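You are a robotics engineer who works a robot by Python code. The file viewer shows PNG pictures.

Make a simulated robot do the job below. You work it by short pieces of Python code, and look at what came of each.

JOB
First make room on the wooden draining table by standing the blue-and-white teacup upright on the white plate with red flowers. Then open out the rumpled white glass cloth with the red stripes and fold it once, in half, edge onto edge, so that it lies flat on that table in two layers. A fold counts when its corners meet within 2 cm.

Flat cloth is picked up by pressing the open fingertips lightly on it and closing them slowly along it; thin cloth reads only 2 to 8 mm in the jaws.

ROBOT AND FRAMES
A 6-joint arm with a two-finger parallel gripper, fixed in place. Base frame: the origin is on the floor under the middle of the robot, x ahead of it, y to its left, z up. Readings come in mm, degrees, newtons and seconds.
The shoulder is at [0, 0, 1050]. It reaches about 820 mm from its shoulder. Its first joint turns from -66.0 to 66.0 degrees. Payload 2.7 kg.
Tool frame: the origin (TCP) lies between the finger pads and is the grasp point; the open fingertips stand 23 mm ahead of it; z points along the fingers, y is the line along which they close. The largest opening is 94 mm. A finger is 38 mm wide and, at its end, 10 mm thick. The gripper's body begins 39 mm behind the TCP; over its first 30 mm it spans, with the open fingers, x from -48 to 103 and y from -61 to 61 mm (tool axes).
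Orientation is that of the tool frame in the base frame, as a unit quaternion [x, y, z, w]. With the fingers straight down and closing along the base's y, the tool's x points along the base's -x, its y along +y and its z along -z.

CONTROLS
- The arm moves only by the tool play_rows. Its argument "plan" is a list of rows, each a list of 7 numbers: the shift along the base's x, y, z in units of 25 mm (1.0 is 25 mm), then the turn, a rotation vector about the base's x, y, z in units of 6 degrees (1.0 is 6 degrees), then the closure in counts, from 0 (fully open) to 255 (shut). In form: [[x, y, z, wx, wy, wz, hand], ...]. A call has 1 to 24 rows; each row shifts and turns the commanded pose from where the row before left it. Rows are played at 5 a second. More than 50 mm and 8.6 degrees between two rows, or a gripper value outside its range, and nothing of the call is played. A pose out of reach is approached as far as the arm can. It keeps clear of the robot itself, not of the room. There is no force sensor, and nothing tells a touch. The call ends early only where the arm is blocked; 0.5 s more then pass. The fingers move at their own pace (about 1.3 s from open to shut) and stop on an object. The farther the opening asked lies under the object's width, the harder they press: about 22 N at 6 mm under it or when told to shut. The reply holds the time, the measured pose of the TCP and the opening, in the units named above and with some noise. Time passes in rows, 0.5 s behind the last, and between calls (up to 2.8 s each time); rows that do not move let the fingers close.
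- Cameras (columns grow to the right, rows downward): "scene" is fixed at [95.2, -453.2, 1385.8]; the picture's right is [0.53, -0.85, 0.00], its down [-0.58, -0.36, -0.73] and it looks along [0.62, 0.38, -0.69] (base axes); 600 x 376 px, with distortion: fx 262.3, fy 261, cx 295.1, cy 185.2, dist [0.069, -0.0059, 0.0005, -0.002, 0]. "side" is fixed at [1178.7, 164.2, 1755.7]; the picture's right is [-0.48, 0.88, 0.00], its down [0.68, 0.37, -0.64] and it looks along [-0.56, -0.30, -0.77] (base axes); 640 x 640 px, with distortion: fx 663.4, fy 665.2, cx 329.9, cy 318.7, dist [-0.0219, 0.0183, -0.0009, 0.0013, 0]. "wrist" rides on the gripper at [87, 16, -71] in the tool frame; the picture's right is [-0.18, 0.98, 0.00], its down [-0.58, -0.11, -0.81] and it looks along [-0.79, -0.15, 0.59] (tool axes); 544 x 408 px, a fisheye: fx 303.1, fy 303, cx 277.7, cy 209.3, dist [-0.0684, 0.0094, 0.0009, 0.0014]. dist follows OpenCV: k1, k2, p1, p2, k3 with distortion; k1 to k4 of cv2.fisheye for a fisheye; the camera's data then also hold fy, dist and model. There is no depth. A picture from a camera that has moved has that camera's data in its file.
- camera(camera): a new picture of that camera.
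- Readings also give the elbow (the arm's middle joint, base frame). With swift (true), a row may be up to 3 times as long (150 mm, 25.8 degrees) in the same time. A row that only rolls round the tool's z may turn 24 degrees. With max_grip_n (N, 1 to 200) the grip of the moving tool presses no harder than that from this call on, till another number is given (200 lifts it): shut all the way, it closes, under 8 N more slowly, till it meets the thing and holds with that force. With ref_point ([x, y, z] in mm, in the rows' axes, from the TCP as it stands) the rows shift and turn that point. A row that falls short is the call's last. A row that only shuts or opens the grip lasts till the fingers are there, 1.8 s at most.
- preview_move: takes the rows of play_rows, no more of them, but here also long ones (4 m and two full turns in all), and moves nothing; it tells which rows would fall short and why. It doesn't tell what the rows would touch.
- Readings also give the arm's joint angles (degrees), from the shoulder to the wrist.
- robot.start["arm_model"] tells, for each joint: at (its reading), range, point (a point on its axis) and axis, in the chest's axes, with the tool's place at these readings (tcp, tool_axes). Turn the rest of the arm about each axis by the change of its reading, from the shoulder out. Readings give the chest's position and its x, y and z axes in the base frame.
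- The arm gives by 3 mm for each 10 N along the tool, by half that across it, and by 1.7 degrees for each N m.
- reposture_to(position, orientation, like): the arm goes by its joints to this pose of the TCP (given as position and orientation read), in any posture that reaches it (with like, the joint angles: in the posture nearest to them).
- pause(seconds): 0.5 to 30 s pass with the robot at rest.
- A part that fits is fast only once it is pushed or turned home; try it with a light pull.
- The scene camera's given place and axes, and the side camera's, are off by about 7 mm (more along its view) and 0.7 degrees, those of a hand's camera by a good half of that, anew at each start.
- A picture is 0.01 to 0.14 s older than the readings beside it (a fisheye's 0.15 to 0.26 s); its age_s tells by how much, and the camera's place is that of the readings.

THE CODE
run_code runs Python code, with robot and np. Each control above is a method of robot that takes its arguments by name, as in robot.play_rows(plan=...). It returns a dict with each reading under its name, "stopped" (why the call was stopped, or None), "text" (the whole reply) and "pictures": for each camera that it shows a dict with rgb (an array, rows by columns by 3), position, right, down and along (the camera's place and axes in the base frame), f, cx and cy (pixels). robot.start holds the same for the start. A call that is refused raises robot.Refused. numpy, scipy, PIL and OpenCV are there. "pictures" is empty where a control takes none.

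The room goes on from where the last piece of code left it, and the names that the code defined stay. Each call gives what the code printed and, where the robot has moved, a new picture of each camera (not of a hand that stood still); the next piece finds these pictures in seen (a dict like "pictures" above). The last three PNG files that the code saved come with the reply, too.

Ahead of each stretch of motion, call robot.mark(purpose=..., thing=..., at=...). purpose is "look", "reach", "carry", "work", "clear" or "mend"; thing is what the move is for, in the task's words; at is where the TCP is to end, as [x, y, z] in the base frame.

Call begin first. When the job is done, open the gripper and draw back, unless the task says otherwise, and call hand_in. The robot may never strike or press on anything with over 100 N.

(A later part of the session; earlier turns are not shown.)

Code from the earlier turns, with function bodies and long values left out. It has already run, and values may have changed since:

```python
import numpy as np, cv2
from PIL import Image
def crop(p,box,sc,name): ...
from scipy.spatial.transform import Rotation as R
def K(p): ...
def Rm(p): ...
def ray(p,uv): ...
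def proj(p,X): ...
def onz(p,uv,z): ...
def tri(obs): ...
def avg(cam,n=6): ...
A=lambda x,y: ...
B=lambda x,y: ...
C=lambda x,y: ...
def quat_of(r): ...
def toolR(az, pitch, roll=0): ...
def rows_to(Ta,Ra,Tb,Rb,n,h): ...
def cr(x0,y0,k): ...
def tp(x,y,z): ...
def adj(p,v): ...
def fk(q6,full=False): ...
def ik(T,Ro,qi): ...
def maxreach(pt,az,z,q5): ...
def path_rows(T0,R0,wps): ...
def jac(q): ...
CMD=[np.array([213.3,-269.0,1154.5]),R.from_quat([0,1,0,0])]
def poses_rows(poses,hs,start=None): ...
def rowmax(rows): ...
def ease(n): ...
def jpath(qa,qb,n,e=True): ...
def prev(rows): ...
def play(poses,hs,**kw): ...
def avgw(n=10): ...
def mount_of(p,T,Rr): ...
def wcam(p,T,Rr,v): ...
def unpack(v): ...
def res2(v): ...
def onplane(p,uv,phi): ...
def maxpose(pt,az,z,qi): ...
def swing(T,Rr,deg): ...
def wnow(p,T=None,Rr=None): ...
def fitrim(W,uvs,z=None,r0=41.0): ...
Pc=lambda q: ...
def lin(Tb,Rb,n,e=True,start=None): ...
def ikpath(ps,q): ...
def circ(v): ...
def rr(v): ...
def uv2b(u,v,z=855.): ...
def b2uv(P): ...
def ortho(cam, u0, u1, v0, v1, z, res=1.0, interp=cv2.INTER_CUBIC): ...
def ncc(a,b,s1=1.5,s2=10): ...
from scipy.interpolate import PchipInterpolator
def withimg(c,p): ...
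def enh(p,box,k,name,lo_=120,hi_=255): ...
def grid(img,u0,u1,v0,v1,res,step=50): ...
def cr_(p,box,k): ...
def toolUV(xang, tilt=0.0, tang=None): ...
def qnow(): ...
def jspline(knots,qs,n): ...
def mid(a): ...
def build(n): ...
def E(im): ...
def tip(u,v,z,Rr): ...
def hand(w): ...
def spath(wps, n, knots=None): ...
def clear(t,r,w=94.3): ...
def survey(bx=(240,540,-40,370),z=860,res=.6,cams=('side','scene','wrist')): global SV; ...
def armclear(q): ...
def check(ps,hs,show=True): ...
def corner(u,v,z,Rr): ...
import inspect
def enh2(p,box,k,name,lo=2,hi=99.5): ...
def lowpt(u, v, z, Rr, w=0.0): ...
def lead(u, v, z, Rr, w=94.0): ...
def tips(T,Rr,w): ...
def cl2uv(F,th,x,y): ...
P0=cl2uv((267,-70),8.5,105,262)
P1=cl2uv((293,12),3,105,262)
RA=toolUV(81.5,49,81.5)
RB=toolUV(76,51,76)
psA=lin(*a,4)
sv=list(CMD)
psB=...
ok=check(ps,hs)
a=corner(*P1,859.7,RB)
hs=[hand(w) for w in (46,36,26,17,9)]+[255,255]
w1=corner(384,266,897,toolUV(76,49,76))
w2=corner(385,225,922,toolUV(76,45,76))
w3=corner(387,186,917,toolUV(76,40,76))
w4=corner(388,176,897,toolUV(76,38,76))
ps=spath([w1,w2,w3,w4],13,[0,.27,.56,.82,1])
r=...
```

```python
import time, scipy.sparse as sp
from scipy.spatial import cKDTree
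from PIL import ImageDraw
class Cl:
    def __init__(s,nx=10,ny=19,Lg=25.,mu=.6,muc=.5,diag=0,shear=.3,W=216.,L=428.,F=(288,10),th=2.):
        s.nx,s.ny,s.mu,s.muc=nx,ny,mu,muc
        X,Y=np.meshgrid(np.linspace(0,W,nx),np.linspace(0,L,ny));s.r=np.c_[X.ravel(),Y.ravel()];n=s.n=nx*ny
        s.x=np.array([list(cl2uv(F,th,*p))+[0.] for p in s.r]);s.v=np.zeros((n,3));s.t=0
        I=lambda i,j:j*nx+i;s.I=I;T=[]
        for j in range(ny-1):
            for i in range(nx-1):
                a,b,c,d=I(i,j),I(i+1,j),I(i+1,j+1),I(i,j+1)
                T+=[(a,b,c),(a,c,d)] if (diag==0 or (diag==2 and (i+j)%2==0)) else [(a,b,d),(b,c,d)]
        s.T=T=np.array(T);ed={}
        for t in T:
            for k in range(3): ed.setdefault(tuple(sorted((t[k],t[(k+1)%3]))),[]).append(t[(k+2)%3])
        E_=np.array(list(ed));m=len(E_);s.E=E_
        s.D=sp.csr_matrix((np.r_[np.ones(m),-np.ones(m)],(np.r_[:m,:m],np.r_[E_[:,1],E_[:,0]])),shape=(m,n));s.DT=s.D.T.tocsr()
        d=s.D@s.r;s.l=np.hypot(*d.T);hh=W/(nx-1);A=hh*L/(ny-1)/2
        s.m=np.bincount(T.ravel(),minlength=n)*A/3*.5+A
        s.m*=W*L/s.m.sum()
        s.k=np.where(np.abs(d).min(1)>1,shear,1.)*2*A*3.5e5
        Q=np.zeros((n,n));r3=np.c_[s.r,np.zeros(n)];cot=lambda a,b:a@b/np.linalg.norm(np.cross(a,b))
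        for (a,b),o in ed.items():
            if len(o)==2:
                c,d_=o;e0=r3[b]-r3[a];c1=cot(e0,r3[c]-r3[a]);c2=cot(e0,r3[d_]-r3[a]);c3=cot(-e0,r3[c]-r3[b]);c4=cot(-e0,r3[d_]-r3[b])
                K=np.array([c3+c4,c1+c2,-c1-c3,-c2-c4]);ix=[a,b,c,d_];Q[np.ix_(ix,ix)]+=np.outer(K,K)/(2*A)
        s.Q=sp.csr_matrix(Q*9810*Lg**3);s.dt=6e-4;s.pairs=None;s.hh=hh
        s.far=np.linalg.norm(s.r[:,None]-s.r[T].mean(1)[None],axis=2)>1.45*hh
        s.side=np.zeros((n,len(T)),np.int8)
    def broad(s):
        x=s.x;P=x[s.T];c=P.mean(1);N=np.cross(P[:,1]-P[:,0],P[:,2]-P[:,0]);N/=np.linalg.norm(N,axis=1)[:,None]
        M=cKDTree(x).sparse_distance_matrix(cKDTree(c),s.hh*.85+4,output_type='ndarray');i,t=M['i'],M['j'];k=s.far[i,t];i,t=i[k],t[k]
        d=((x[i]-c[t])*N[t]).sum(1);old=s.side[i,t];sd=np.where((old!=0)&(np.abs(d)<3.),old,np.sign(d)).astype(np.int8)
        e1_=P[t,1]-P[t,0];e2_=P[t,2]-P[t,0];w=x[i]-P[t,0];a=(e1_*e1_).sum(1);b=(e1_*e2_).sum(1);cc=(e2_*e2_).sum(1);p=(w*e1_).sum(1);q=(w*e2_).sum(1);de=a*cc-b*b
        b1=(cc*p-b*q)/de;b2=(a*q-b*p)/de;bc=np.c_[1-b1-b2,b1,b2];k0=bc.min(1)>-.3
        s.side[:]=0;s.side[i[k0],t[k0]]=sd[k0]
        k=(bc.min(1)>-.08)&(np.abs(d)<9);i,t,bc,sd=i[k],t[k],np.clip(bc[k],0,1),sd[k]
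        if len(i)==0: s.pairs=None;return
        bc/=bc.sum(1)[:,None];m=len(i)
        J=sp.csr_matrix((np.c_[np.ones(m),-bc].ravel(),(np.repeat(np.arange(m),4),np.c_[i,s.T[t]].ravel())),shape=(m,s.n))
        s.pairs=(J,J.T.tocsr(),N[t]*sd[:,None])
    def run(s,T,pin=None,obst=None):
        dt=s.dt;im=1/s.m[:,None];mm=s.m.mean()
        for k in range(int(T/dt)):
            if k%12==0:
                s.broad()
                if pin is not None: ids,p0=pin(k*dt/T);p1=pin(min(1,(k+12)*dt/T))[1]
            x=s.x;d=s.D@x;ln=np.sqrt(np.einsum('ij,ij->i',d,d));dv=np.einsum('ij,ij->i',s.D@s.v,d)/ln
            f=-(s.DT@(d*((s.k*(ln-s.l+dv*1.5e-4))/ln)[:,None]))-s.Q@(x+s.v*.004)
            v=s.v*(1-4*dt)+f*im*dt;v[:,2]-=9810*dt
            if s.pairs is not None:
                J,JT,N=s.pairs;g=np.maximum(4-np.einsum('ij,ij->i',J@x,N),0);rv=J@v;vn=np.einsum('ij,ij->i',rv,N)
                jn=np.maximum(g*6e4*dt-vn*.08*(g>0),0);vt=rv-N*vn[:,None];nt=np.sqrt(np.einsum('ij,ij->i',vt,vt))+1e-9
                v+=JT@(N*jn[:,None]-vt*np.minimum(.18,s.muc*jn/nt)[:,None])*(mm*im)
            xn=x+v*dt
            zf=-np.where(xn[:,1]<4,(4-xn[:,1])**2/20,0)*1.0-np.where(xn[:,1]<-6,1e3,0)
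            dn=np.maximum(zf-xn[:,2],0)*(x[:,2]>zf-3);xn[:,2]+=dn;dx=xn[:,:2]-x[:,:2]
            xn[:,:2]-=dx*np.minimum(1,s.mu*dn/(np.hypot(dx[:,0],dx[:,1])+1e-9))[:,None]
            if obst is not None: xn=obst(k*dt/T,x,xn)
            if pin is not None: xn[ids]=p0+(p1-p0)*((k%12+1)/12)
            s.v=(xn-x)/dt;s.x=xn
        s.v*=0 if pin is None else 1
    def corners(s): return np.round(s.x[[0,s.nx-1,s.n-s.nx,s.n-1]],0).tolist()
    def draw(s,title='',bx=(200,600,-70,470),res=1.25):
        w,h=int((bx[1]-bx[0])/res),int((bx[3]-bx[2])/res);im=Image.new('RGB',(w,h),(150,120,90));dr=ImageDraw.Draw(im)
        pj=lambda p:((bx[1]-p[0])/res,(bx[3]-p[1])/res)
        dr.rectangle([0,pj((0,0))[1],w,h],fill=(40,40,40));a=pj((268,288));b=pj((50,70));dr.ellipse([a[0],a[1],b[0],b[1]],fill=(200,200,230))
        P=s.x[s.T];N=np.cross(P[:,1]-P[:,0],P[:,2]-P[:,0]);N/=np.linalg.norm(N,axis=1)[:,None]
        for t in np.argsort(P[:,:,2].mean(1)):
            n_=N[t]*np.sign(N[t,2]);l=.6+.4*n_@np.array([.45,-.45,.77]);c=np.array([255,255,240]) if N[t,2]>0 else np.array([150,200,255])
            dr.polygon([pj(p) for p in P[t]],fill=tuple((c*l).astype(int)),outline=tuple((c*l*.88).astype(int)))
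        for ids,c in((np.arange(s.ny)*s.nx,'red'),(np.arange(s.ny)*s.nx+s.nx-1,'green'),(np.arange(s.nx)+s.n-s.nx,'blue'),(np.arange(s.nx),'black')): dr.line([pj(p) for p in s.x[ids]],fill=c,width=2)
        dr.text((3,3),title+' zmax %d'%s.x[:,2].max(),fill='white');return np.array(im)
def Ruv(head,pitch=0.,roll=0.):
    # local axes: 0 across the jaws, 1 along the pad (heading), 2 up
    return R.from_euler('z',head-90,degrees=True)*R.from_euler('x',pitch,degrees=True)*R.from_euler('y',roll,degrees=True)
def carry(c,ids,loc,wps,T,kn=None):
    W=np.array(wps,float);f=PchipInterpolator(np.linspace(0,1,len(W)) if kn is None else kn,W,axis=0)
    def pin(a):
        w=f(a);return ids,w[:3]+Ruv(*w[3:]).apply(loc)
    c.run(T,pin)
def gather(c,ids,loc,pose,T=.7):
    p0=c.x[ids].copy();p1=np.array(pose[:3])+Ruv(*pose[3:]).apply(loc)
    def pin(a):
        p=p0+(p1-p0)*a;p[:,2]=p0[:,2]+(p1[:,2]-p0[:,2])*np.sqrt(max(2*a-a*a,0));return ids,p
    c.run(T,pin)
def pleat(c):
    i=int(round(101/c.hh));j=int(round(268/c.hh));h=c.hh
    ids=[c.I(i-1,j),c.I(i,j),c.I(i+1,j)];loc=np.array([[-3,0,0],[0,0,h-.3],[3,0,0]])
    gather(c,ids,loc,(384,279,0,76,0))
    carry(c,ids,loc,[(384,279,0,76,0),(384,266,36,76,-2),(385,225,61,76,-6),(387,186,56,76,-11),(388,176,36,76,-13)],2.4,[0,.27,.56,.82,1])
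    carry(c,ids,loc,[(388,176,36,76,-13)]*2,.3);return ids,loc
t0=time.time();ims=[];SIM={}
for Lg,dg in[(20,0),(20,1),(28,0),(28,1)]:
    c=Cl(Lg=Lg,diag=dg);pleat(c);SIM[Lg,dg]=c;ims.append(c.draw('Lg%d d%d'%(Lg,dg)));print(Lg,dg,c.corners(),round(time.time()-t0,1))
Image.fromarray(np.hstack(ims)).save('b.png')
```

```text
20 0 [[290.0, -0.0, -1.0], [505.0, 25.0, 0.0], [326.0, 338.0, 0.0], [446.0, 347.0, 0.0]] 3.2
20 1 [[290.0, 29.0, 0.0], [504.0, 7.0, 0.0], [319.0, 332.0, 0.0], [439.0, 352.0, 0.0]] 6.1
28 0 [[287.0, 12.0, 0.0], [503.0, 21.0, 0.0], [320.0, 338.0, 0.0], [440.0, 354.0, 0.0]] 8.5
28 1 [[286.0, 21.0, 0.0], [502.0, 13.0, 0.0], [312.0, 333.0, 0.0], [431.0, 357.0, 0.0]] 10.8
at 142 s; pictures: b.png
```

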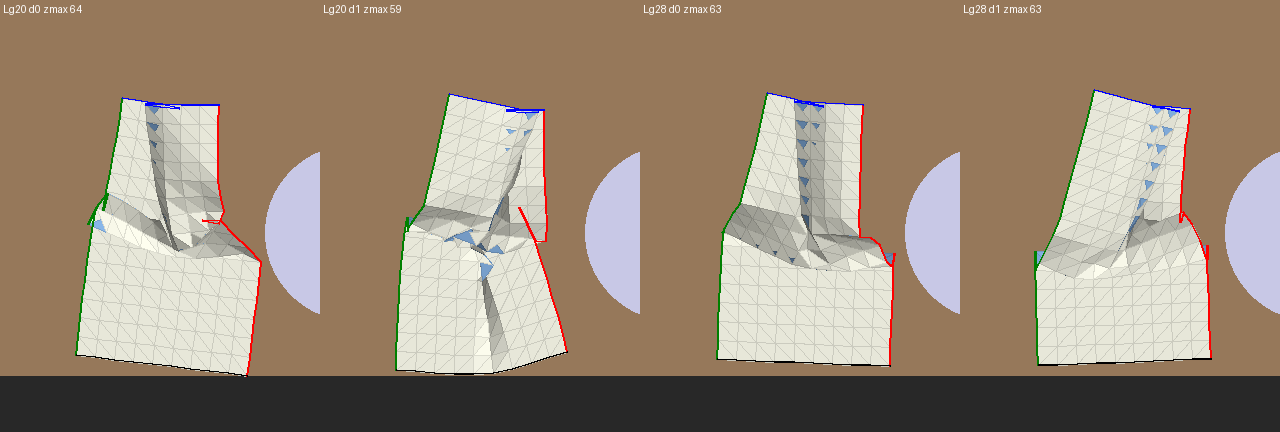

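```python
t0=time.time();rows=[]
for sh in(.3,.02,.003):
    ims=[]
    for Lg,dg in[(26,0),(26,1),(34,0),(34,1),(44,0),(44,1)]:
        c=Cl(Lg=Lg,diag=dg,shear=sh);pleat(c);SIM[Lg,dg,sh]=c;ims.append(c.draw('Lg%d d%d sh%g'%(Lg,dg,sh),bx=(220,560,-30,400)));print(Lg,dg,sh,c.corners(),round(time.time()-t0,1))
    rows.append(np.hstack(ims))
Image.fromarray(np.vstack(rows)).save('b.png')
```

```text
26 0 0.3 [[290.0, 2.0, -0.0], [505.0, 24.0, 0.0], [324.0, 341.0, 0.0], [443.0, 352.0, 0.0]] 2.4
26 1 0.3 [[286.0, 18.0, 0.0], [502.0, 13.0, 0.0], [315.0, 333.0, 0.0], [434.0, 356.0, 0.0]] 4.8
34 0 0.3 [[287.0, 13.0, 0.0], [503.0, 20.0, 0.0], [319.0, 339.0, 0.0], [443.0, 355.0, 0.0]] 6.9
34 1 0.3 [[286.0, 21.0, 0.0], [502.0, 14.0, 0.0], [276.0, 315.0, 0.0], [420.0, 357.0, 0.0]] 9.2
44 0 0.3 [[291.0, -10.0, -2.0], [507.0, 11.0, 0.0], [272.0, 316.0, 0.0], [479.0, 344.0, 0.0]] 12.7
44 1 0.3 [[287.0, -36.0, -37.0], [504.0, -43.0, -46.0], [243.0, 289.0, 4.0], [415.0, 358.0, 0.0]] 14.6
26 0 0.02 [[288.0, 12.0, 0.0], [504.0, 18.0, 0.0], [284.0, 330.0, 0.0], [484.0, 348.0, 0.0]] 16.6
26 1 0.02 [[287.0, 18.0, 0.0], [503.0, 18.0, 0.0], [271.0, 320.0, 0.0], [469.0, 352.0, 0.0]] 19.1
34 0 0.02 [[288.0, 13.0, 0.0], [504.0, 18.0, 0.0], [278.0, 332.0, 0.0], [493.0, 346.0, 0.0]] 20.8
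34 1 0.02 [[287.0, 18.0, 0.0], [503.0, 18.0, 0.0], [261.0, 315.0, 0.0], [475.0, 347.0, 0.0]] 22.2
44 0 0.02 [[291.0, -10.0, -2.0], [506.0, 8.0, 0.0], [274.0, 325.0, 0.0], [484.0, 365.0, 0.0]] 23.6
44 1 0.02 [[282.0, -4.0, -4.0], [497.0, -21.0, -3.0], [255.0, 319.0, 0.0], [464.0, 364.0, 0.0]] 24.9
26 0 0.003 [[289.0, 12.0, 0.0], [504.0, 18.0, 0.0], [297.0, 344.0, 0.0], [476.0, 405.0, 0.0]] 26.3
26 1 0.003 [[288.0, 16.0, 0.0], [504.0, 18.0, 0.0], [280.0, 369.0, 0.0], [465.0, 378.0, 0.0]] 27.8
34 0 0.003 [[288.0, 13.0, 0.0], [504.0, 18.0, 0.0], [295.0, 344.0, 0.0], [479.0, 403.0, 0.0]] 29.6
34 1 0.003 [[288.0, 17.0, 0.0], [504.0, 18.0, 0.0], [272.0, 360.0, 0.0], [476.0, 357.0, 0.0]] 31.1
44 0 0.003 [[290.0, 11.0, 0.0], [502.0, 22.0, 0.0], [309.0, 369.0, 0.0], [503.0, 374.0, 0.0]] 32.7
44 1 0.003 [[291.0, 17.0, 0.0], [502.0, 18.0, 0.0], [267.0, 346.0, 0.0], [458.0, 392.0, 0.0]] 34.1
at 142 s; pictures: b.png
```

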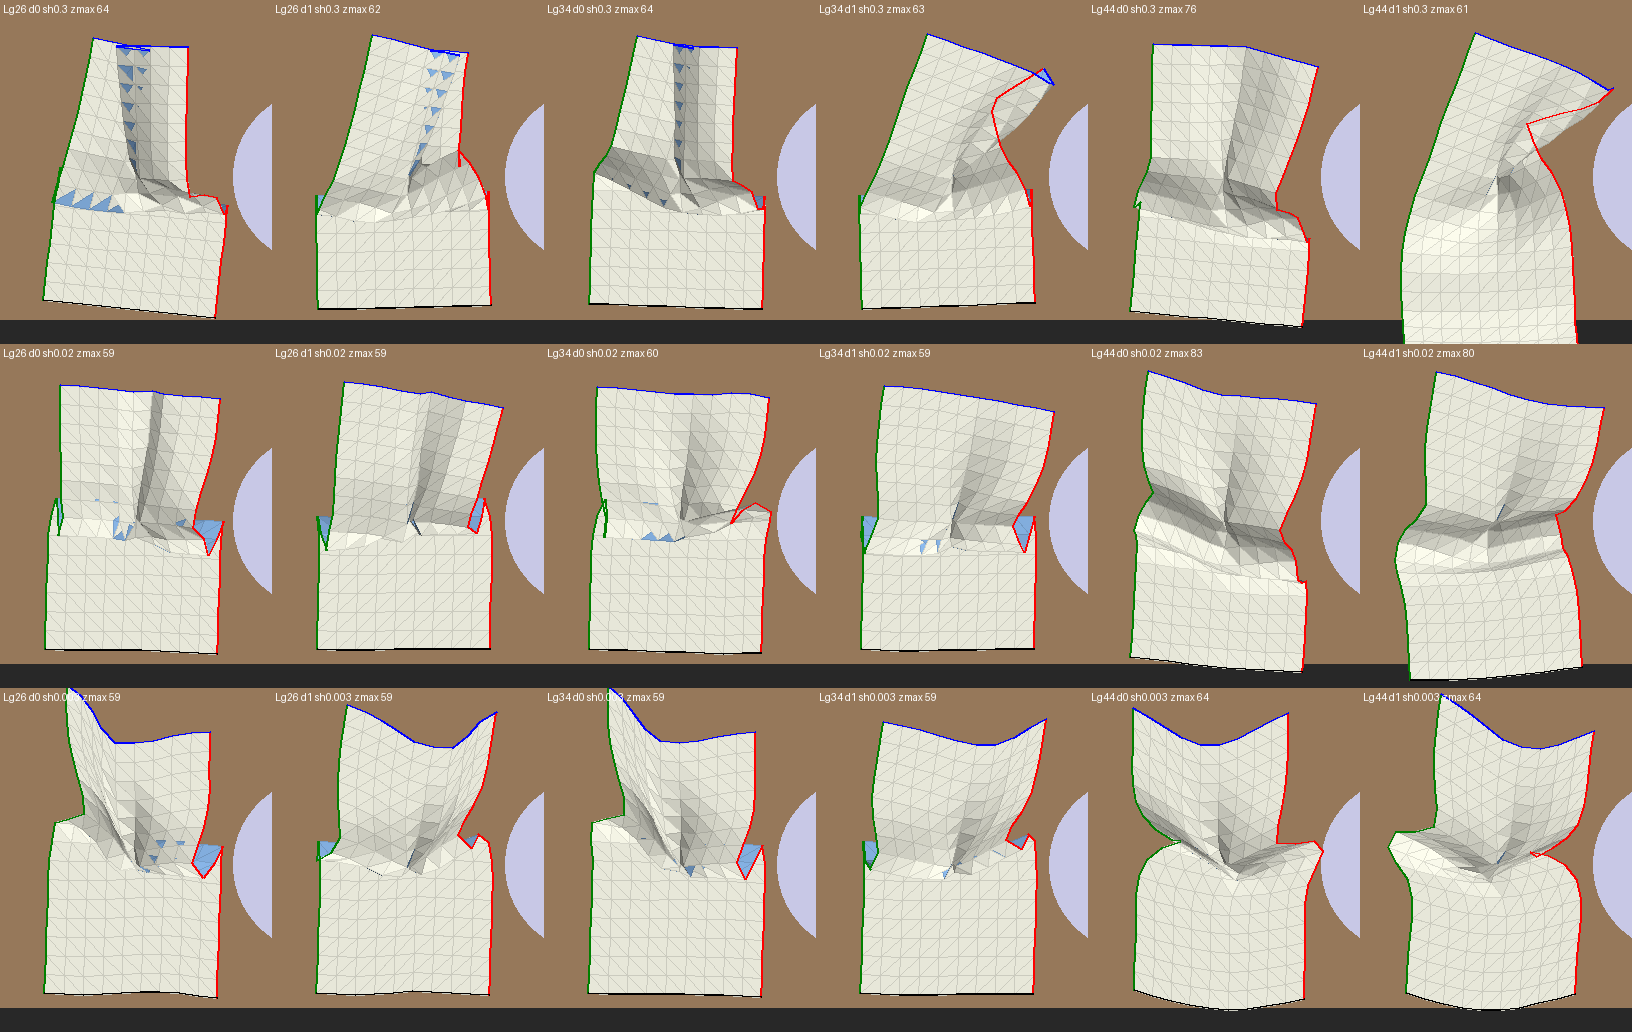

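```python
src=inspect.getsource(Cl.run).replace('x+s.v*.004','x+s.v*s.bd')
import textwrap;exec(textwrap.dedent(src));Cl.run=run;Cl.bd=.0012
def pleat(c):
    i=int(round(101/c.hh));j=int(round(265/c.hh));h=c.hh;k=max(1,int(round(27/h)))
    ids=[c.I(i+a,j) for a in range(-k,k+1)];loc=[[np.sign(a)*2.5,0,(k-abs(a))*h*.99] for a in range(-k,k+1)]
    if h<20: ids+=[c.I(i,j+1)];loc+=[[0,h,k*h*.99]]
    loc=np.array(loc)
    gather(c,ids,loc,(384,279,0,76,0))
    carry(c,ids,loc,[(384,279,0,76,0),(384,266,36,76,-2),(385,225,61,76,-6),(387,186,56,76,-11),(388,176,36,76,-13)],2.4,[0,.27,.56,.82,1])
    carry(c,ids,loc,[(388,176,36,76,-13)]*2,.3);c.held=(ids,loc)
t0=time.time();rows=[]
for sh in(.5,.08):
    ims=[]
    for Lg,dg in[(26,1),(26,2),(32,0),(32,1),(32,2),(38,1)]:
        c=Cl(nx=15,ny=29,Lg=Lg,diag=dg,shear=sh,mu=.8,muc=.6);pleat(c);SIM[15,Lg,dg,sh]=c;ims.append(c.draw('Lg%d d%d sh%g'%(Lg,dg,sh),bx=(220,560,-30,400)));print(Lg,dg,sh,c.corners(),round(time.time()-t0,1))
    rows.append(np.hstack(ims))
Image.fromarray(np.vstack(rows)).save('b.png')
```

```text
26 1 0.5 [[288.0, 16.0, 0.0], [505.0, 24.0, 0.0], [319.0, 345.0, 0.0], [459.0, 340.0, 0.0]] 5.0
26 2 0.5 [[287.0, 17.0, 0.0], [503.0, 21.0, 0.0], [340.0, 352.0, 0.0], [455.0, 340.0, 0.0]] 9.6
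32 0 0.5 [[287.0, 13.0, 0.0], [504.0, 25.0, 0.0], [370.0, 354.0, 0.0], [482.0, 334.0, 0.0]] 13.7
32 1 0.5 [[288.0, 15.0, 0.0], [504.0, 22.0, 0.0], [289.0, 331.0, 0.0], [430.0, 348.0, 0.0]] 18.0
32 2 0.5 [[287.0, 15.0, 0.0], [504.0, 24.0, 0.0], [330.0, 350.0, 0.0], [450.0, 347.0, 0.0]] 22.3
38 1 0.5 [[288.0, 15.0, 0.0], [504.0, 23.0, 0.0], [263.0, 316.0, 2.0], [436.0, 346.0, 0.0]] 27.4
26 1 0.08 [[288.0, 15.0, 0.0], [504.0, 22.0, 0.0], [308.0, 351.0, 0.0], [463.0, 348.0, 0.0]] 31.7
26 2 0.08 [[288.0, 14.0, 0.0], [504.0, 23.0, 0.0], [318.0, 352.0, 0.0], [465.0, 354.0, 0.0]] 35.7
32 0 0.08 [[288.0, 14.0, 0.0], [504.0, 23.0, 0.0], [302.0, 344.0, 0.0], [475.0, 355.0, 0.0]] 39.3
32 1 0.08 [[288.0, 14.0, 0.0], [504.0, 22.0, 0.0], [303.0, 358.0, 0.0], [473.0, 342.0, 0.0]] 42.8
32 2 0.08 [[288.0, 14.0, 0.0], [504.0, 22.0, 0.0], [303.0, 349.0, 0.0], [473.0, 348.0, 0.0]] 46.6
38 1 0.08 [[288.0, 14.0, 0.0], [504.0, 22.0, 0.0], [300.0, 361.0, 0.0], [486.0, 334.0, 0.0]] 50.1
at 142 s; pictures: b.png
```

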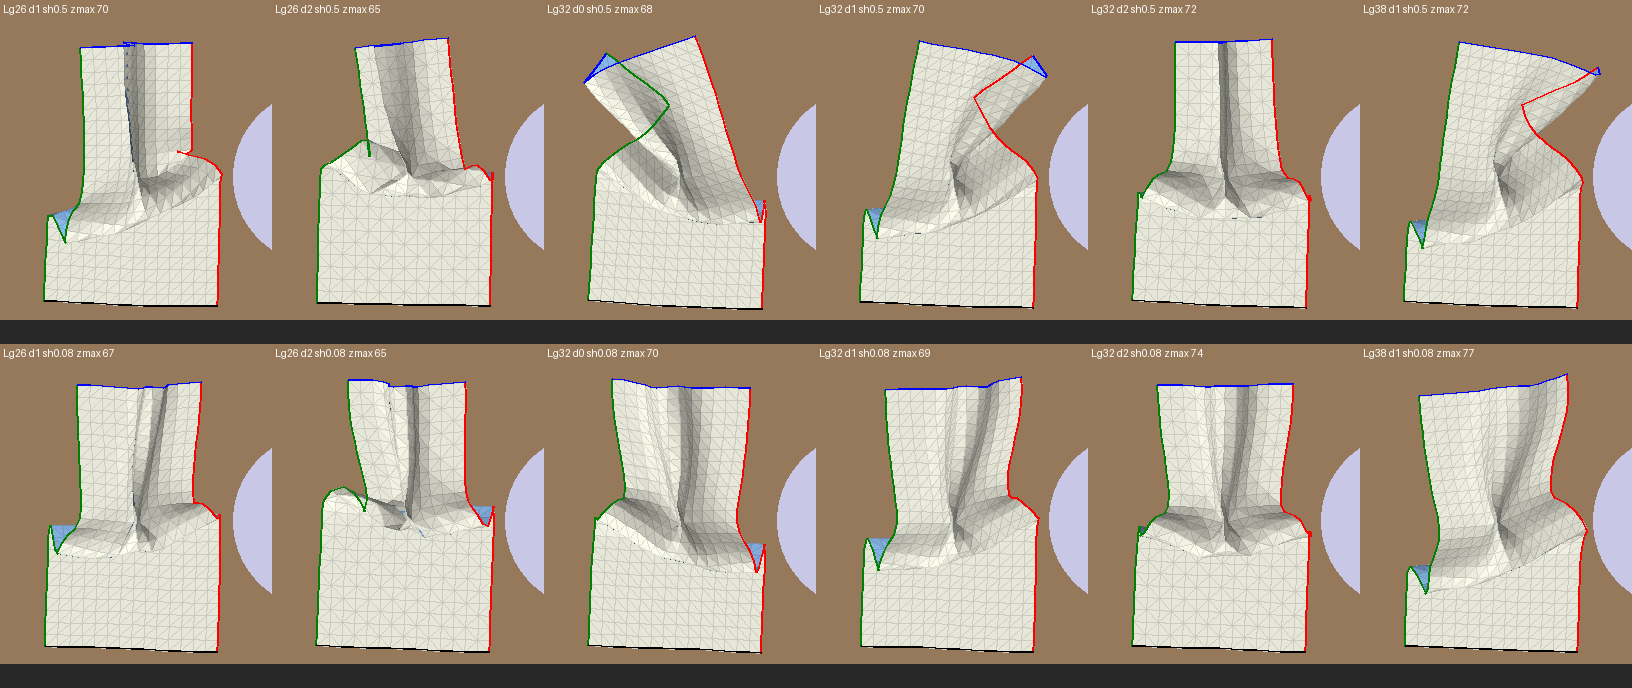

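```python
import copy
MOD={'M1':dict(Lg=34,diag=1,shear=.02,mu=.8,muc=.6),'M2':dict(Lg=40,diag=0,shear=.3,mu=.8,muc=.6),'M3':dict(nx=13,ny=25,Lg=36,diag=1,shear=.06,mu=.8,muc=.6),'M4':dict(Lg=34,diag=1,shear=.3,mu=.8,muc=.6),'M5':dict(Lg=28,diag=2,shear=.05,mu=.7,muc=.7)}
PL={}
for k,m in MOD.items():
    c=Cl(**m);pleat(c);c.run(.8);PL[k]=c
def err(c):
    x=c.x;return int(np.linalg.norm(x[0,:2]-x[c.n-c.nx,:2])),int(np.linalg.norm(x[c.nx-1,:2]-x[-1,:2]))
def ball(c,i,wps,T,kn=None):
    W=[tuple(c.x[i])+(90,0,0)]+[tuple(w)+(90,0,0) for w in wps];carry(c,[i],np.zeros((1,3)),W,T,kn)
def show(rows,name='b.png'): Image.fromarray(np.vstack([np.hstack(r) for r in rows])).save(name)
BX=(230,600,-50,380)
t0=time.time();rows=[[c.draw(k,BX,1.4) for k,c in PL.items()]]
paths={'low':[(285,280,70),(287,150,80),(288,50,50),(288,12,12)],
       'high':[(290,330,120),(300,290,190),(295,170,175),(290,70,95),(288,12,12)],
       'paper':[(340,320,90),(430,270,90),(485,210,50),(470,120,45),(400,40,35),(330,14,25),(288,12,12)],
       'mid':[(330,320,120),(400,270,160),(410,170,130),(370,70,70),(320,20,30),(288,12,12)]}
for n,p in paths.items():
    ims=[]
    for k in PL:
        c=copy.deepcopy(PL[k]);ball(c,c.n-c.nx,p,3.5);c.run(.6);SIM[n,k]=c;ims.append(c.draw('%s %s %s'%(n,k,err(c)),BX,1.4))
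    rows.append(ims)
show(rows);print(time.time()-t0)
```

```text
62.78451704978943
at 142 s; pictures: b.png
```

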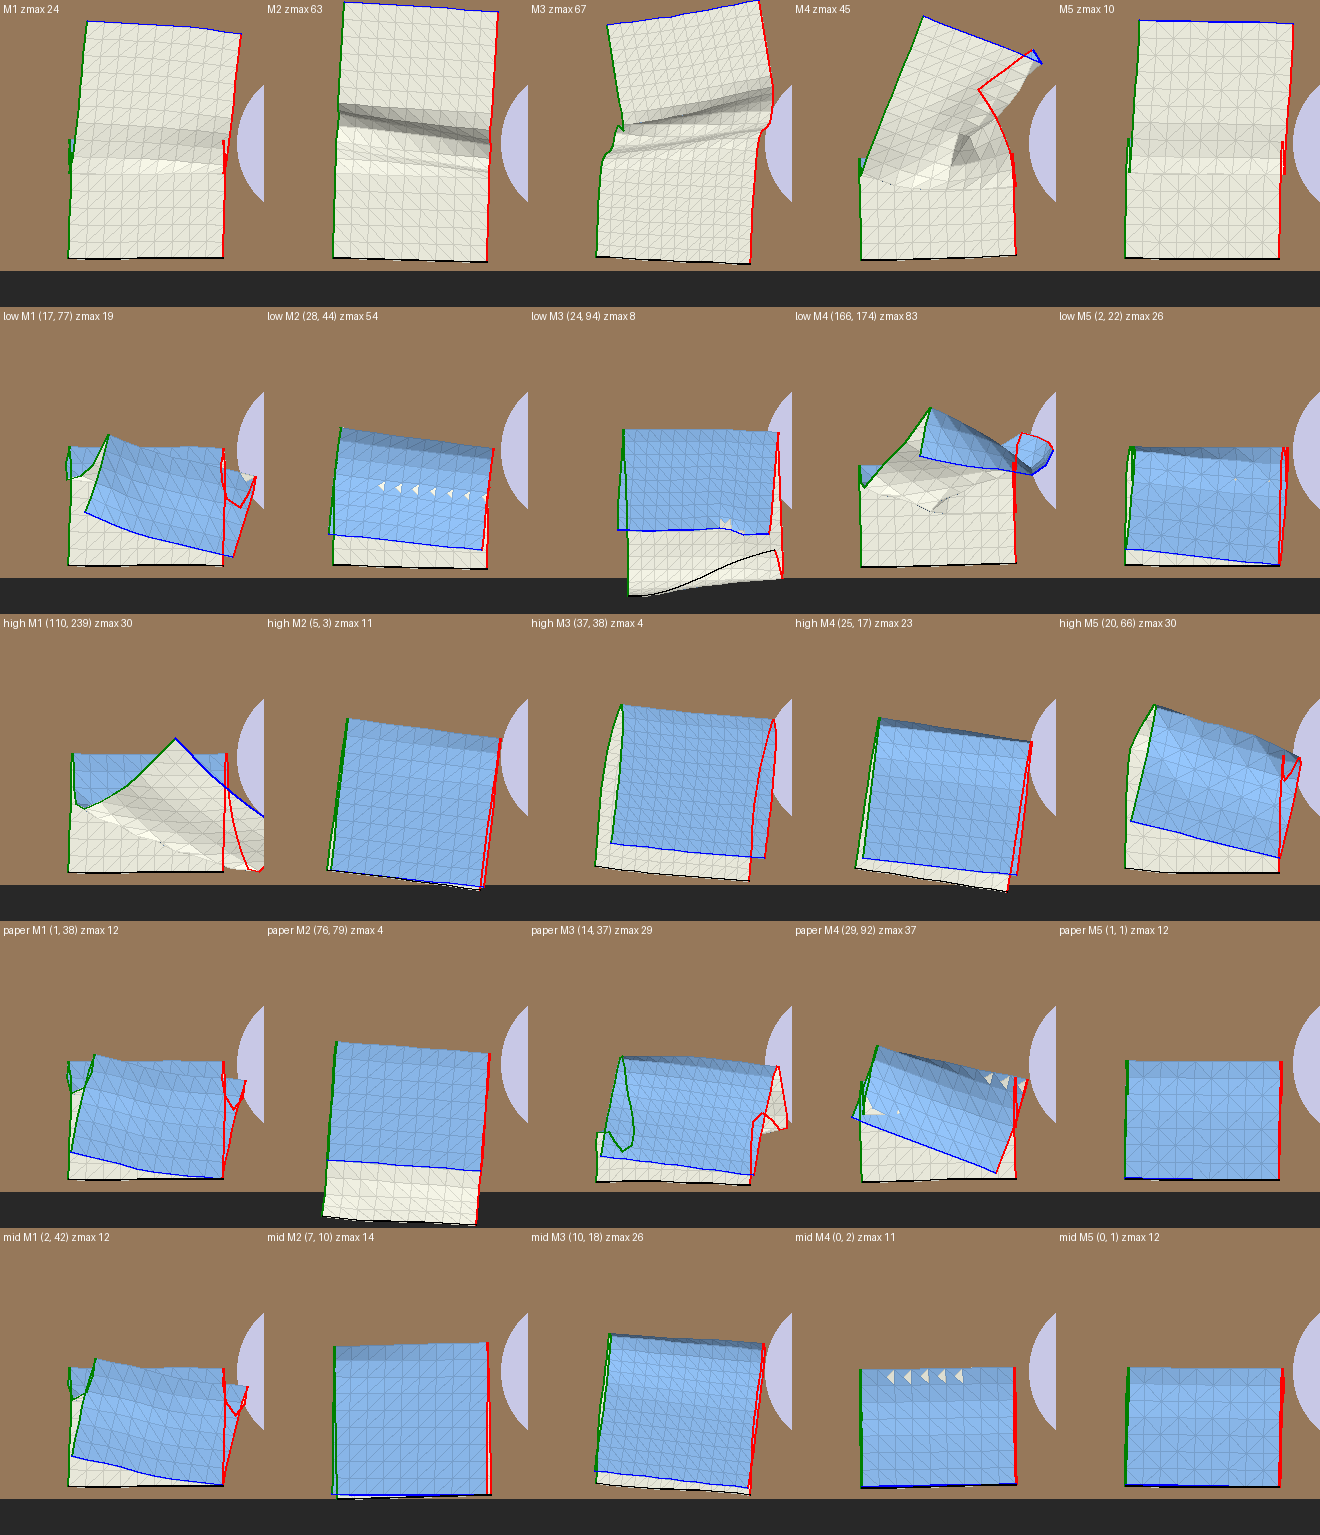

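```python
def crs(a,b): return np.array([a[1]*b[2]-a[2]*b[1],a[2]*b[0]-a[0]*b[2],a[0]*b[1]-a[1]*b[0]])
class Cd(Cl):
    def __init__(s,ks=1.,**kw):
        Cl.__init__(s,**kw);s.k=s.k*ks;ed={}
        for t in s.T:
            for k in range(3): ed.setdefault(tuple(sorted((t[k],t[(k+1)%3]))),[]).append(t[(k+2)%3])
        H=np.array([(o[0],o[1],a,b) for (a,b),o in ed.items() if len(o)==2]);s.H=H.T.copy();m=len(H)
        s.S=sp.csr_matrix((np.ones(4*m),(s.H.ravel(),np.arange(4*m))),shape=(s.n,4*m))
        l=np.linalg.norm(s.r[H[:,2]]-s.r[H[:,3]],axis=1);s.kb=9810*kw['Lg']**3*l**2/s.hh**2;s.th=np.zeros(m);s.dt=7e-4
    def bend(s):
        X=s.x.T;x1,x2,x3,x4=X[:,s.H[0]],X[:,s.H[1]],X[:,s.H[2]],X[:,s.H[3]]
        a3,a4,b3,b4,E_=x1-x3,x1-x4,x2-x3,x2-x4,x4-x3
        N1=crs(a3,a4);N2=crs(b4,b3);l=np.sqrt((E_*E_).sum(0));e=E_/l
        th=np.arctan2((crs(N1,N2)*e).sum(0),(N1*N2).sum(0));th=s.th+(th-s.th+np.pi)%(2*np.pi)-np.pi
        q=s.kb*(th+(th-s.th)/s.dt*s.bd);s.th=th;fl=(.3*s.hh**2)**2
        N1*=q/np.maximum((N1*N1).sum(0),fl);N2*=q/np.maximum((N2*N2).sum(0),fl)
        u3=(a4*e).sum(0)*N1+(b4*e).sum(0)*N2;u1=l*N1;u2=l*N2
        return s.S@np.hstack([u1,u2,u3,-u1-u2-u3]).T
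src2=src.replace('-s.Q@(x+s.v*s.bd)','+s.bend()');exec(textwrap.dedent(src2));Cd.run=run;Cd.bd=.001
t0=time.time();rows=[]
for ks,sh in((1,.3),(1,.04),(.1,1.)):
    ims=[]
    for Lg,dg in[(22,1),(28,0),(28,1),(28,2),(34,1)]:
        c=Cd(ks=ks,Lg=Lg,diag=dg,shear=sh,mu=.8,muc=.6);pleat(c);SIM['d',Lg,dg,ks,sh]=c;ims.append(c.draw('Lg%d d%d ks%g sh%g'%(Lg,dg,ks,sh),bx=(220,560,-30,400)));print(Lg,dg,sh,c.corners(),round(time.time()-t0,1))
    rows.append(ims)
show(rows)
```

```text
22 1 0.3 [[287.0, 15.0, 0.0], [503.0, 20.0, 0.0], [309.0, 335.0, 0.0], [464.0, 340.0, 0.0]] 5.4
28 0 0.3 [[286.0, 15.0, 0.0], [503.0, 21.0, 0.0], [310.0, 333.0, 0.0], [449.0, 355.0, 0.0]] 9.1
28 1 0.3 [[286.0, 20.0, 0.0], [502.0, 16.0, 0.0], [270.0, 308.0, 0.0], [426.0, 355.0, 0.0]] 13.4
28 2 0.3 [[287.0, 18.0, 0.0], [503.0, 20.0, 0.0], [264.0, 302.0, 9.0], [449.0, 349.0, 0.0]] 17.7
34 1 0.3 [[286.0, 22.0, 0.0], [502.0, 15.0, 0.0], [247.0, 287.0, 3.0], [427.0, 355.0, 0.0]] 21.9
22 1 0.04 [[287.0, 18.0, 0.0], [503.0, 18.0, 0.0], [305.0, 342.0, 0.0], [453.0, 356.0, 0.0]] 25.8
28 0 0.04 [[288.0, 15.0, 0.0], [503.0, 19.0, 0.0], [288.0, 327.0, 0.0], [470.0, 358.0, 0.0]] 29.9
28 1 0.04 [[287.0, 18.0, 0.0], [503.0, 18.0, 0.0], [252.0, 294.0, 0.0], [455.0, 355.0, 0.0]] 34.1
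28 2 0.04 [[287.0, 17.0, 0.0], [503.0, 18.0, 0.0], [280.0, 325.0, 0.0], [468.0, 354.0, 0.0]] 38.7
34 1 0.04 [[287.0, 19.0, 0.0], [503.0, 18.0, 0.0], [261.0, 314.0, 0.0], [472.0, 351.0, 0.0]] 44.6
22 1 1.0 [[288.0, 10.0, 0.0], [504.0, 18.0, 0.0], [250.0, 301.0, 0.0], [457.0, 359.0, 0.0]] 48.5
28 0 1.0 [[288.0, 11.0, 0.0], [504.0, 18.0, 0.0], [277.0, 325.0, 0.0], [472.0, 354.0, 0.0]] 51.8
28 1 1.0 [[288.0, 10.0, 0.0], [504.0, 18.0, 0.0], [255.0, 307.0, 0.0], [460.0, 359.0, 0.0]] 55.4
28 2 1.0 [[288.0, 11.0, 0.0], [504.0, 18.0, 0.0], [261.0, 303.0, 0.0], [470.0, 349.0, 0.0]] 59.5
34 1 1.0 [[288.0, 10.0, 0.0], [504.0, 18.0, 0.0], [266.0, 318.0, 0.0], [468.0, 355.0, 0.0]] 62.9
at 142 s; pictures: b.png
```

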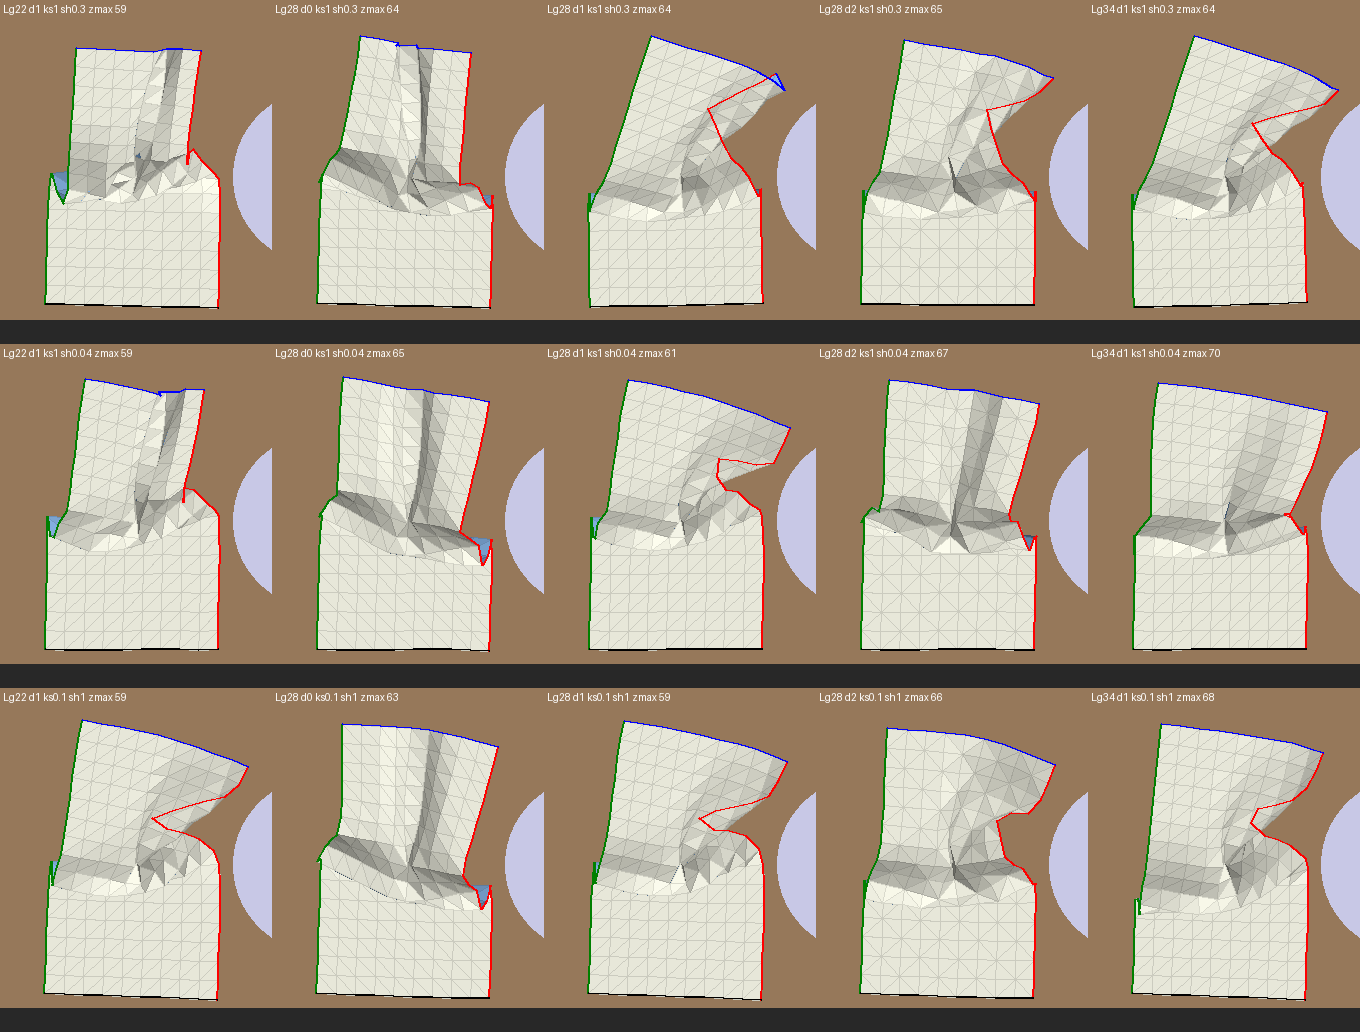

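```python
KE=[(22,1,.1,1.),(28,1,1,.04),(28,2,.1,1.),(34,1,1,.3),(28,1,.1,1.)]
PL={}
for n,k in enumerate(KE):
    c=copy.deepcopy(SIM[('d',)+k]);c.run(.7);PL['E%d'%(n+1)]=c
def ext(c):
    X=c.x.reshape(c.ny,c.nx,3);d=np.linalg.norm(X[:,:,:2]-X[:1,:,:2],axis=2).max(0);return int(d[0]),int(d[-1])
t0=time.time();rows=[[c.draw(k,BX,1.4) for k,c in PL.items()]]
paths={'mid':[(330,320,120),(400,270,160),(410,170,130),(370,70,70),(320,20,30),(288,12,12)],
       'mid2':[(320,335,110),(365,320,185),(400,230,175),(385,110,105),(330,35,45),(288,12,12)]}
for n,p in paths.items():
    ims=[]
    for k in PL:
        c=copy.deepcopy(PL[k]);ball(c,c.n-c.nx,p,3.5);c.run(.5);SIM[n,k]=c;ims.append(c.draw('%s %s %s %s'%(n,k,err(c),ext(c)),BX,1.4))
    rows.append(ims)
show(rows);print(time.time()-t0)
```

```text
37.54379439353943
at 142 s; pictures: b.png
```

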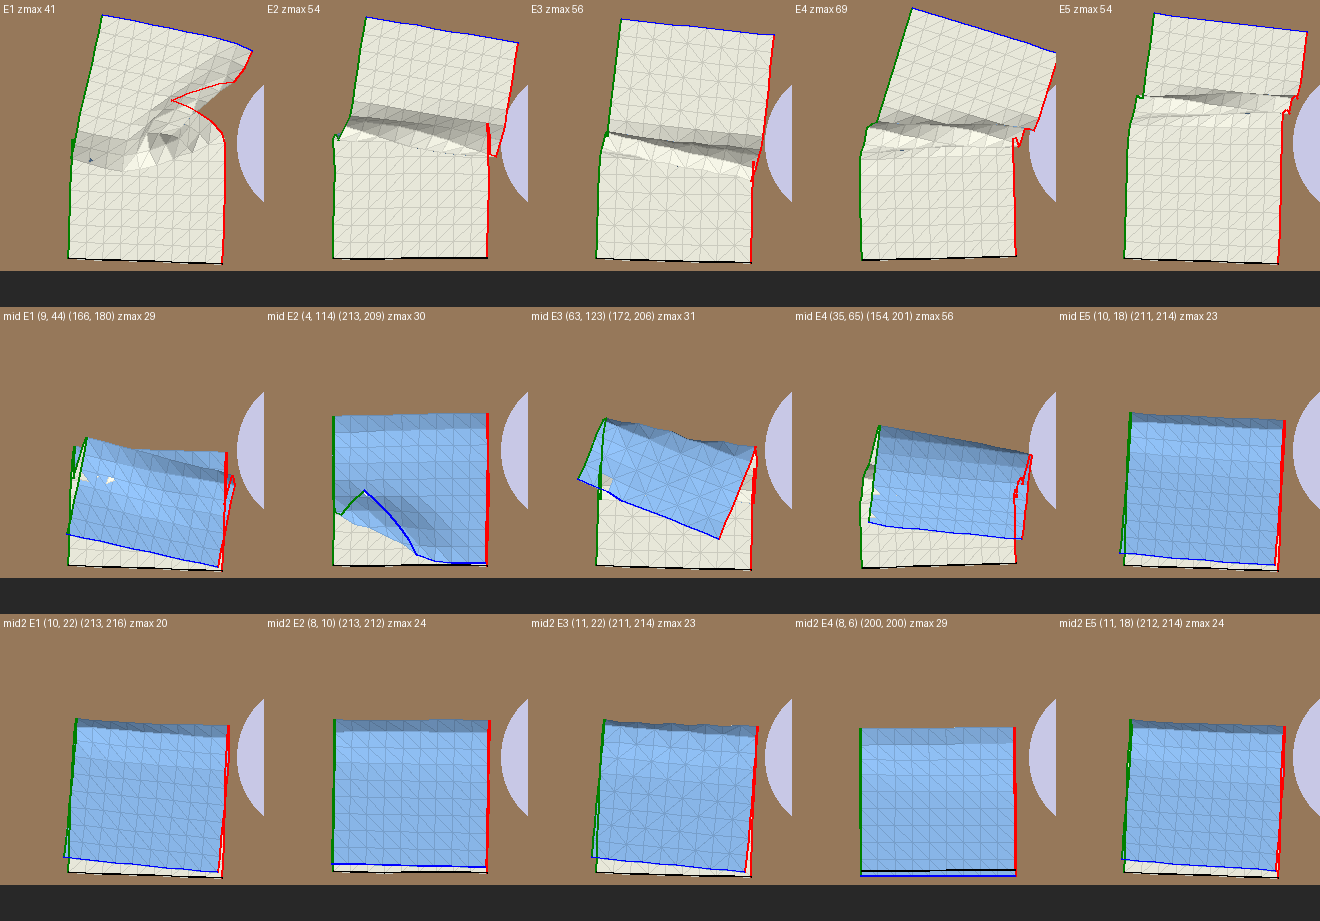

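```python
w1=corner(398,216,893,toolUV(74,42,74))
ps=lin(*w1,5)
if check(ps,255,show=False):
    robot.mark(purpose='work',thing='glass cloth: set the drawn-in far half down',at=[float(x) for x in w1[0]])
    r=play(ps,255)
    survey(bx=(200,560,-40,450),z=861,res=.6)
```

```text
[9.6 1.1] every row is in reach min clear (tips, body, cup, arm-cup, arm-table) [ 36.   67.9 116.  143.   84. ]
t 143.6 pos [692.7, -191.5, 922.5] err [-1.9 -0.4 -0.3] [ 0.   0.3 -0.5] w 2.3 q [9.0, 64.9, 0.0, 54.6, -34.4, 24.4, -132.6] stopped None
at 144 s; pictures: scene, wrist, side, a.png
```

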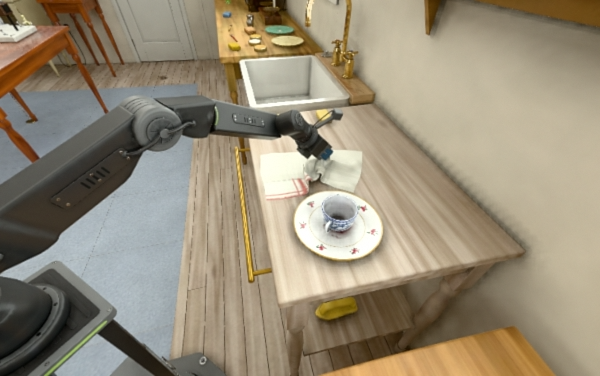

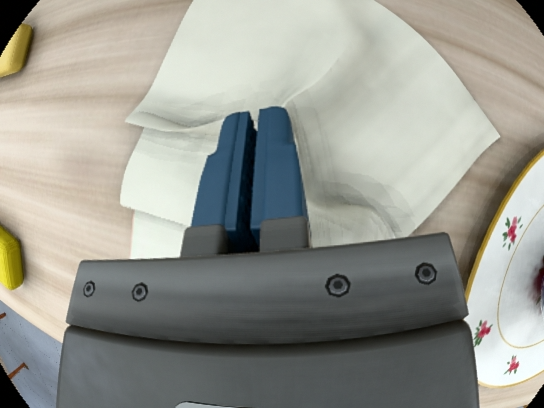

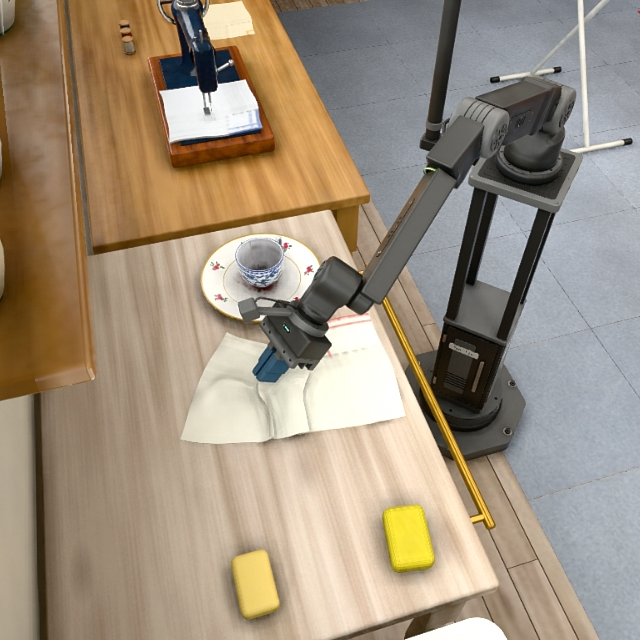

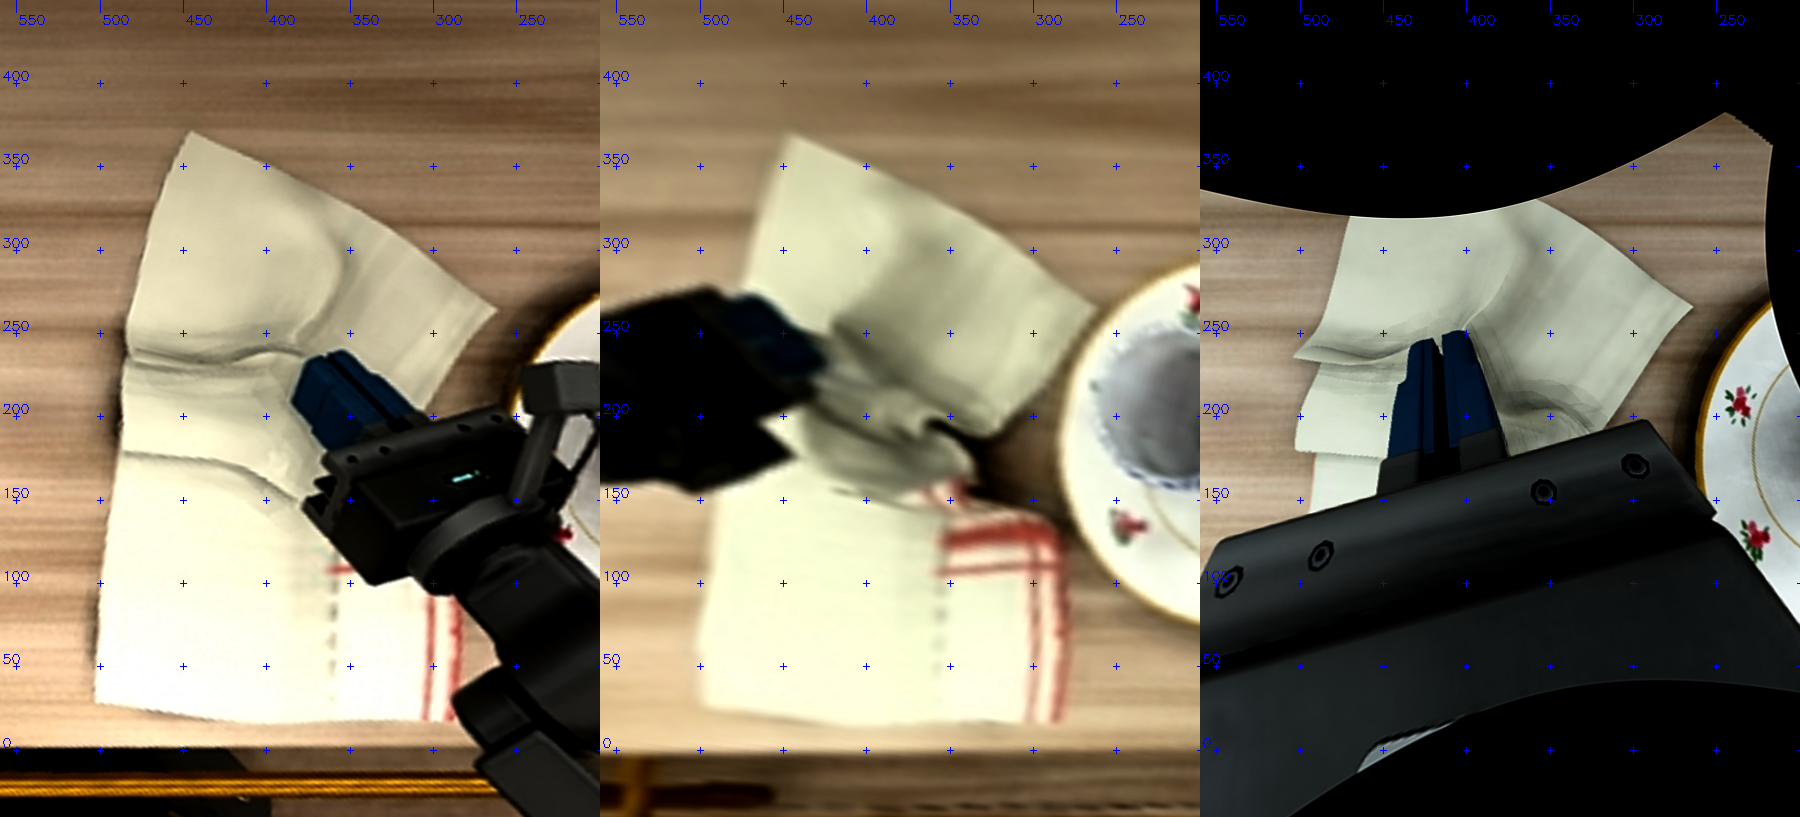

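```python
def pleat2(c):
    i=int(round(101/c.hh));j=int(round(265/c.hh));h=c.hh;k=max(1,int(round(22/h)))
    ids=[c.I(i+a,j) for a in range(-k,k+1)];loc=np.array([[np.sign(a)*3,0,(k-abs(a))*h*.99] for a in range(-k,k+1)])
    gather(c,ids,loc,(384,279,0,76,0),.5)
    carry(c,ids,loc,[(384,279,0,76,0),(384,266,36,76,-2),(385,225,61,76,-6),(387,186,56,76,-11),(388,176,36,76,-13)],2.2,[0,.27,.56,.82,1])
    im=c.draw('',bx=(220,560,-30,400));a=c.corners()
    carry(c,ids,loc,[(388,176,36,76,-13),(398,216,32,74,-9)],.8);c.held=(ids,loc);return im,a
t0=time.time();r1=[];r2=[];FM={}
for n,kw in enumerate([dict(nx=14,ny=27,Lg=18,diag=1,ks=.05,shear=1.),dict(nx=14,ny=27,Lg=22,diag=1,ks=.15,shear=1.),dict(nx=14,ny=27,Lg=22,diag=2,ks=.05,shear=1.),dict(nx=14,ny=27,Lg=26,diag=1,ks=.3,shear=1.),dict(nx=10,ny=19,Lg=17,diag=1,ks=.04,shear=1.),dict(nx=14,ny=27,Lg=22,diag=1,ks=.5,shear=.05)]):
    c=Cd(mu=.9,muc=.6,F=(287,14),**kw);im,a=pleat2(c);FM['F%d'%(n+1)]=c;r1.append(im);r2.append(c.draw('F%d'%(n+1),bx=(220,560,-30,400)));print(kw,a,c.corners(),round(time.time()-t0))
show([r1,r2])
```

```text
{'nx': 14, 'ny': 27, 'Lg': 18, 'diag': 1, 'ks': 0.05, 'shear': 1.0} [[287.0, 14.0, 0.0], [503.0, 22.0, 0.0], [271.0, 340.0, 0.0], [478.0, 400.0, 0.0]] [[287.0, 14.0, 0.0], [503.0, 22.0, 0.0], [271.0, 340.0, 0.0], [478.0, 400.0, 0.0]] 6
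{'nx': 14, 'ny': 27, 'Lg': 22, 'diag': 1, 'ks': 0.15, 'shear': 1.0} [[287.0, 14.0, 0.0], [503.0, 22.0, 0.0], [269.0, 325.0, 0.0], [483.0, 360.0, 0.0]] [[287.0, 14.0, 0.0], [503.0, 22.0, 0.0], [267.0, 325.0, 0.0], [483.0, 360.0, 0.0]] 14
{'nx': 14, 'ny': 27, 'Lg': 22, 'diag': 2, 'ks': 0.05, 'shear': 1.0} [[287.0, 14.0, 0.0], [503.0, 22.0, 0.0], [273.0, 348.0, 0.0], [482.0, 375.0, 0.0]] [[287.0, 14.0, 0.0], [503.0, 22.0, 0.0], [273.0, 348.0, 0.0], [482.0, 375.0, 0.0]] 19
{'nx': 14, 'ny': 27, 'Lg': 26, 'diag': 1, 'ks': 0.3, 'shear': 1.0} [[287.0, 14.0, 0.0], [503.0, 22.0, 0.0], [275.0, 324.0, 0.0], [486.0, 346.0, 0.0]] [[287.0, 14.0, 0.0], [503.0, 22.0, 0.0], [267.0, 328.0, 0.0], [486.0, 346.0, 0.0]] 25
{'nx': 10, 'ny': 19, 'Lg': 17, 'diag': 1, 'ks': 0.04, 'shear': 1.0} [[287.0, 14.0, 0.0], [503.0, 22.0, 0.0], [263.0, 321.0, 0.0], [470.0, 374.0, 0.0]] [[287.0, 14.0, 0.0], [503.0, 22.0, 0.0], [258.0, 320.0, 0.0], [470.0, 374.0, 0.0]] 27
{'nx': 14, 'ny': 27, 'Lg': 22, 'diag': 1, 'ks': 0.5, 'shear': 0.05} [[287.0, 14.0, 0.0], [503.0, 22.0, 0.0], [268.0, 339.0, 0.0], [478.0, 359.0, 0.0]] [[287.0, 14.0, 0.0], [503.0, 22.0, 0.0], [265.0, 337.0, 0.0], [478.0, 359.0, 0.0]] 31
at 144 s; pictures: b.png
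```

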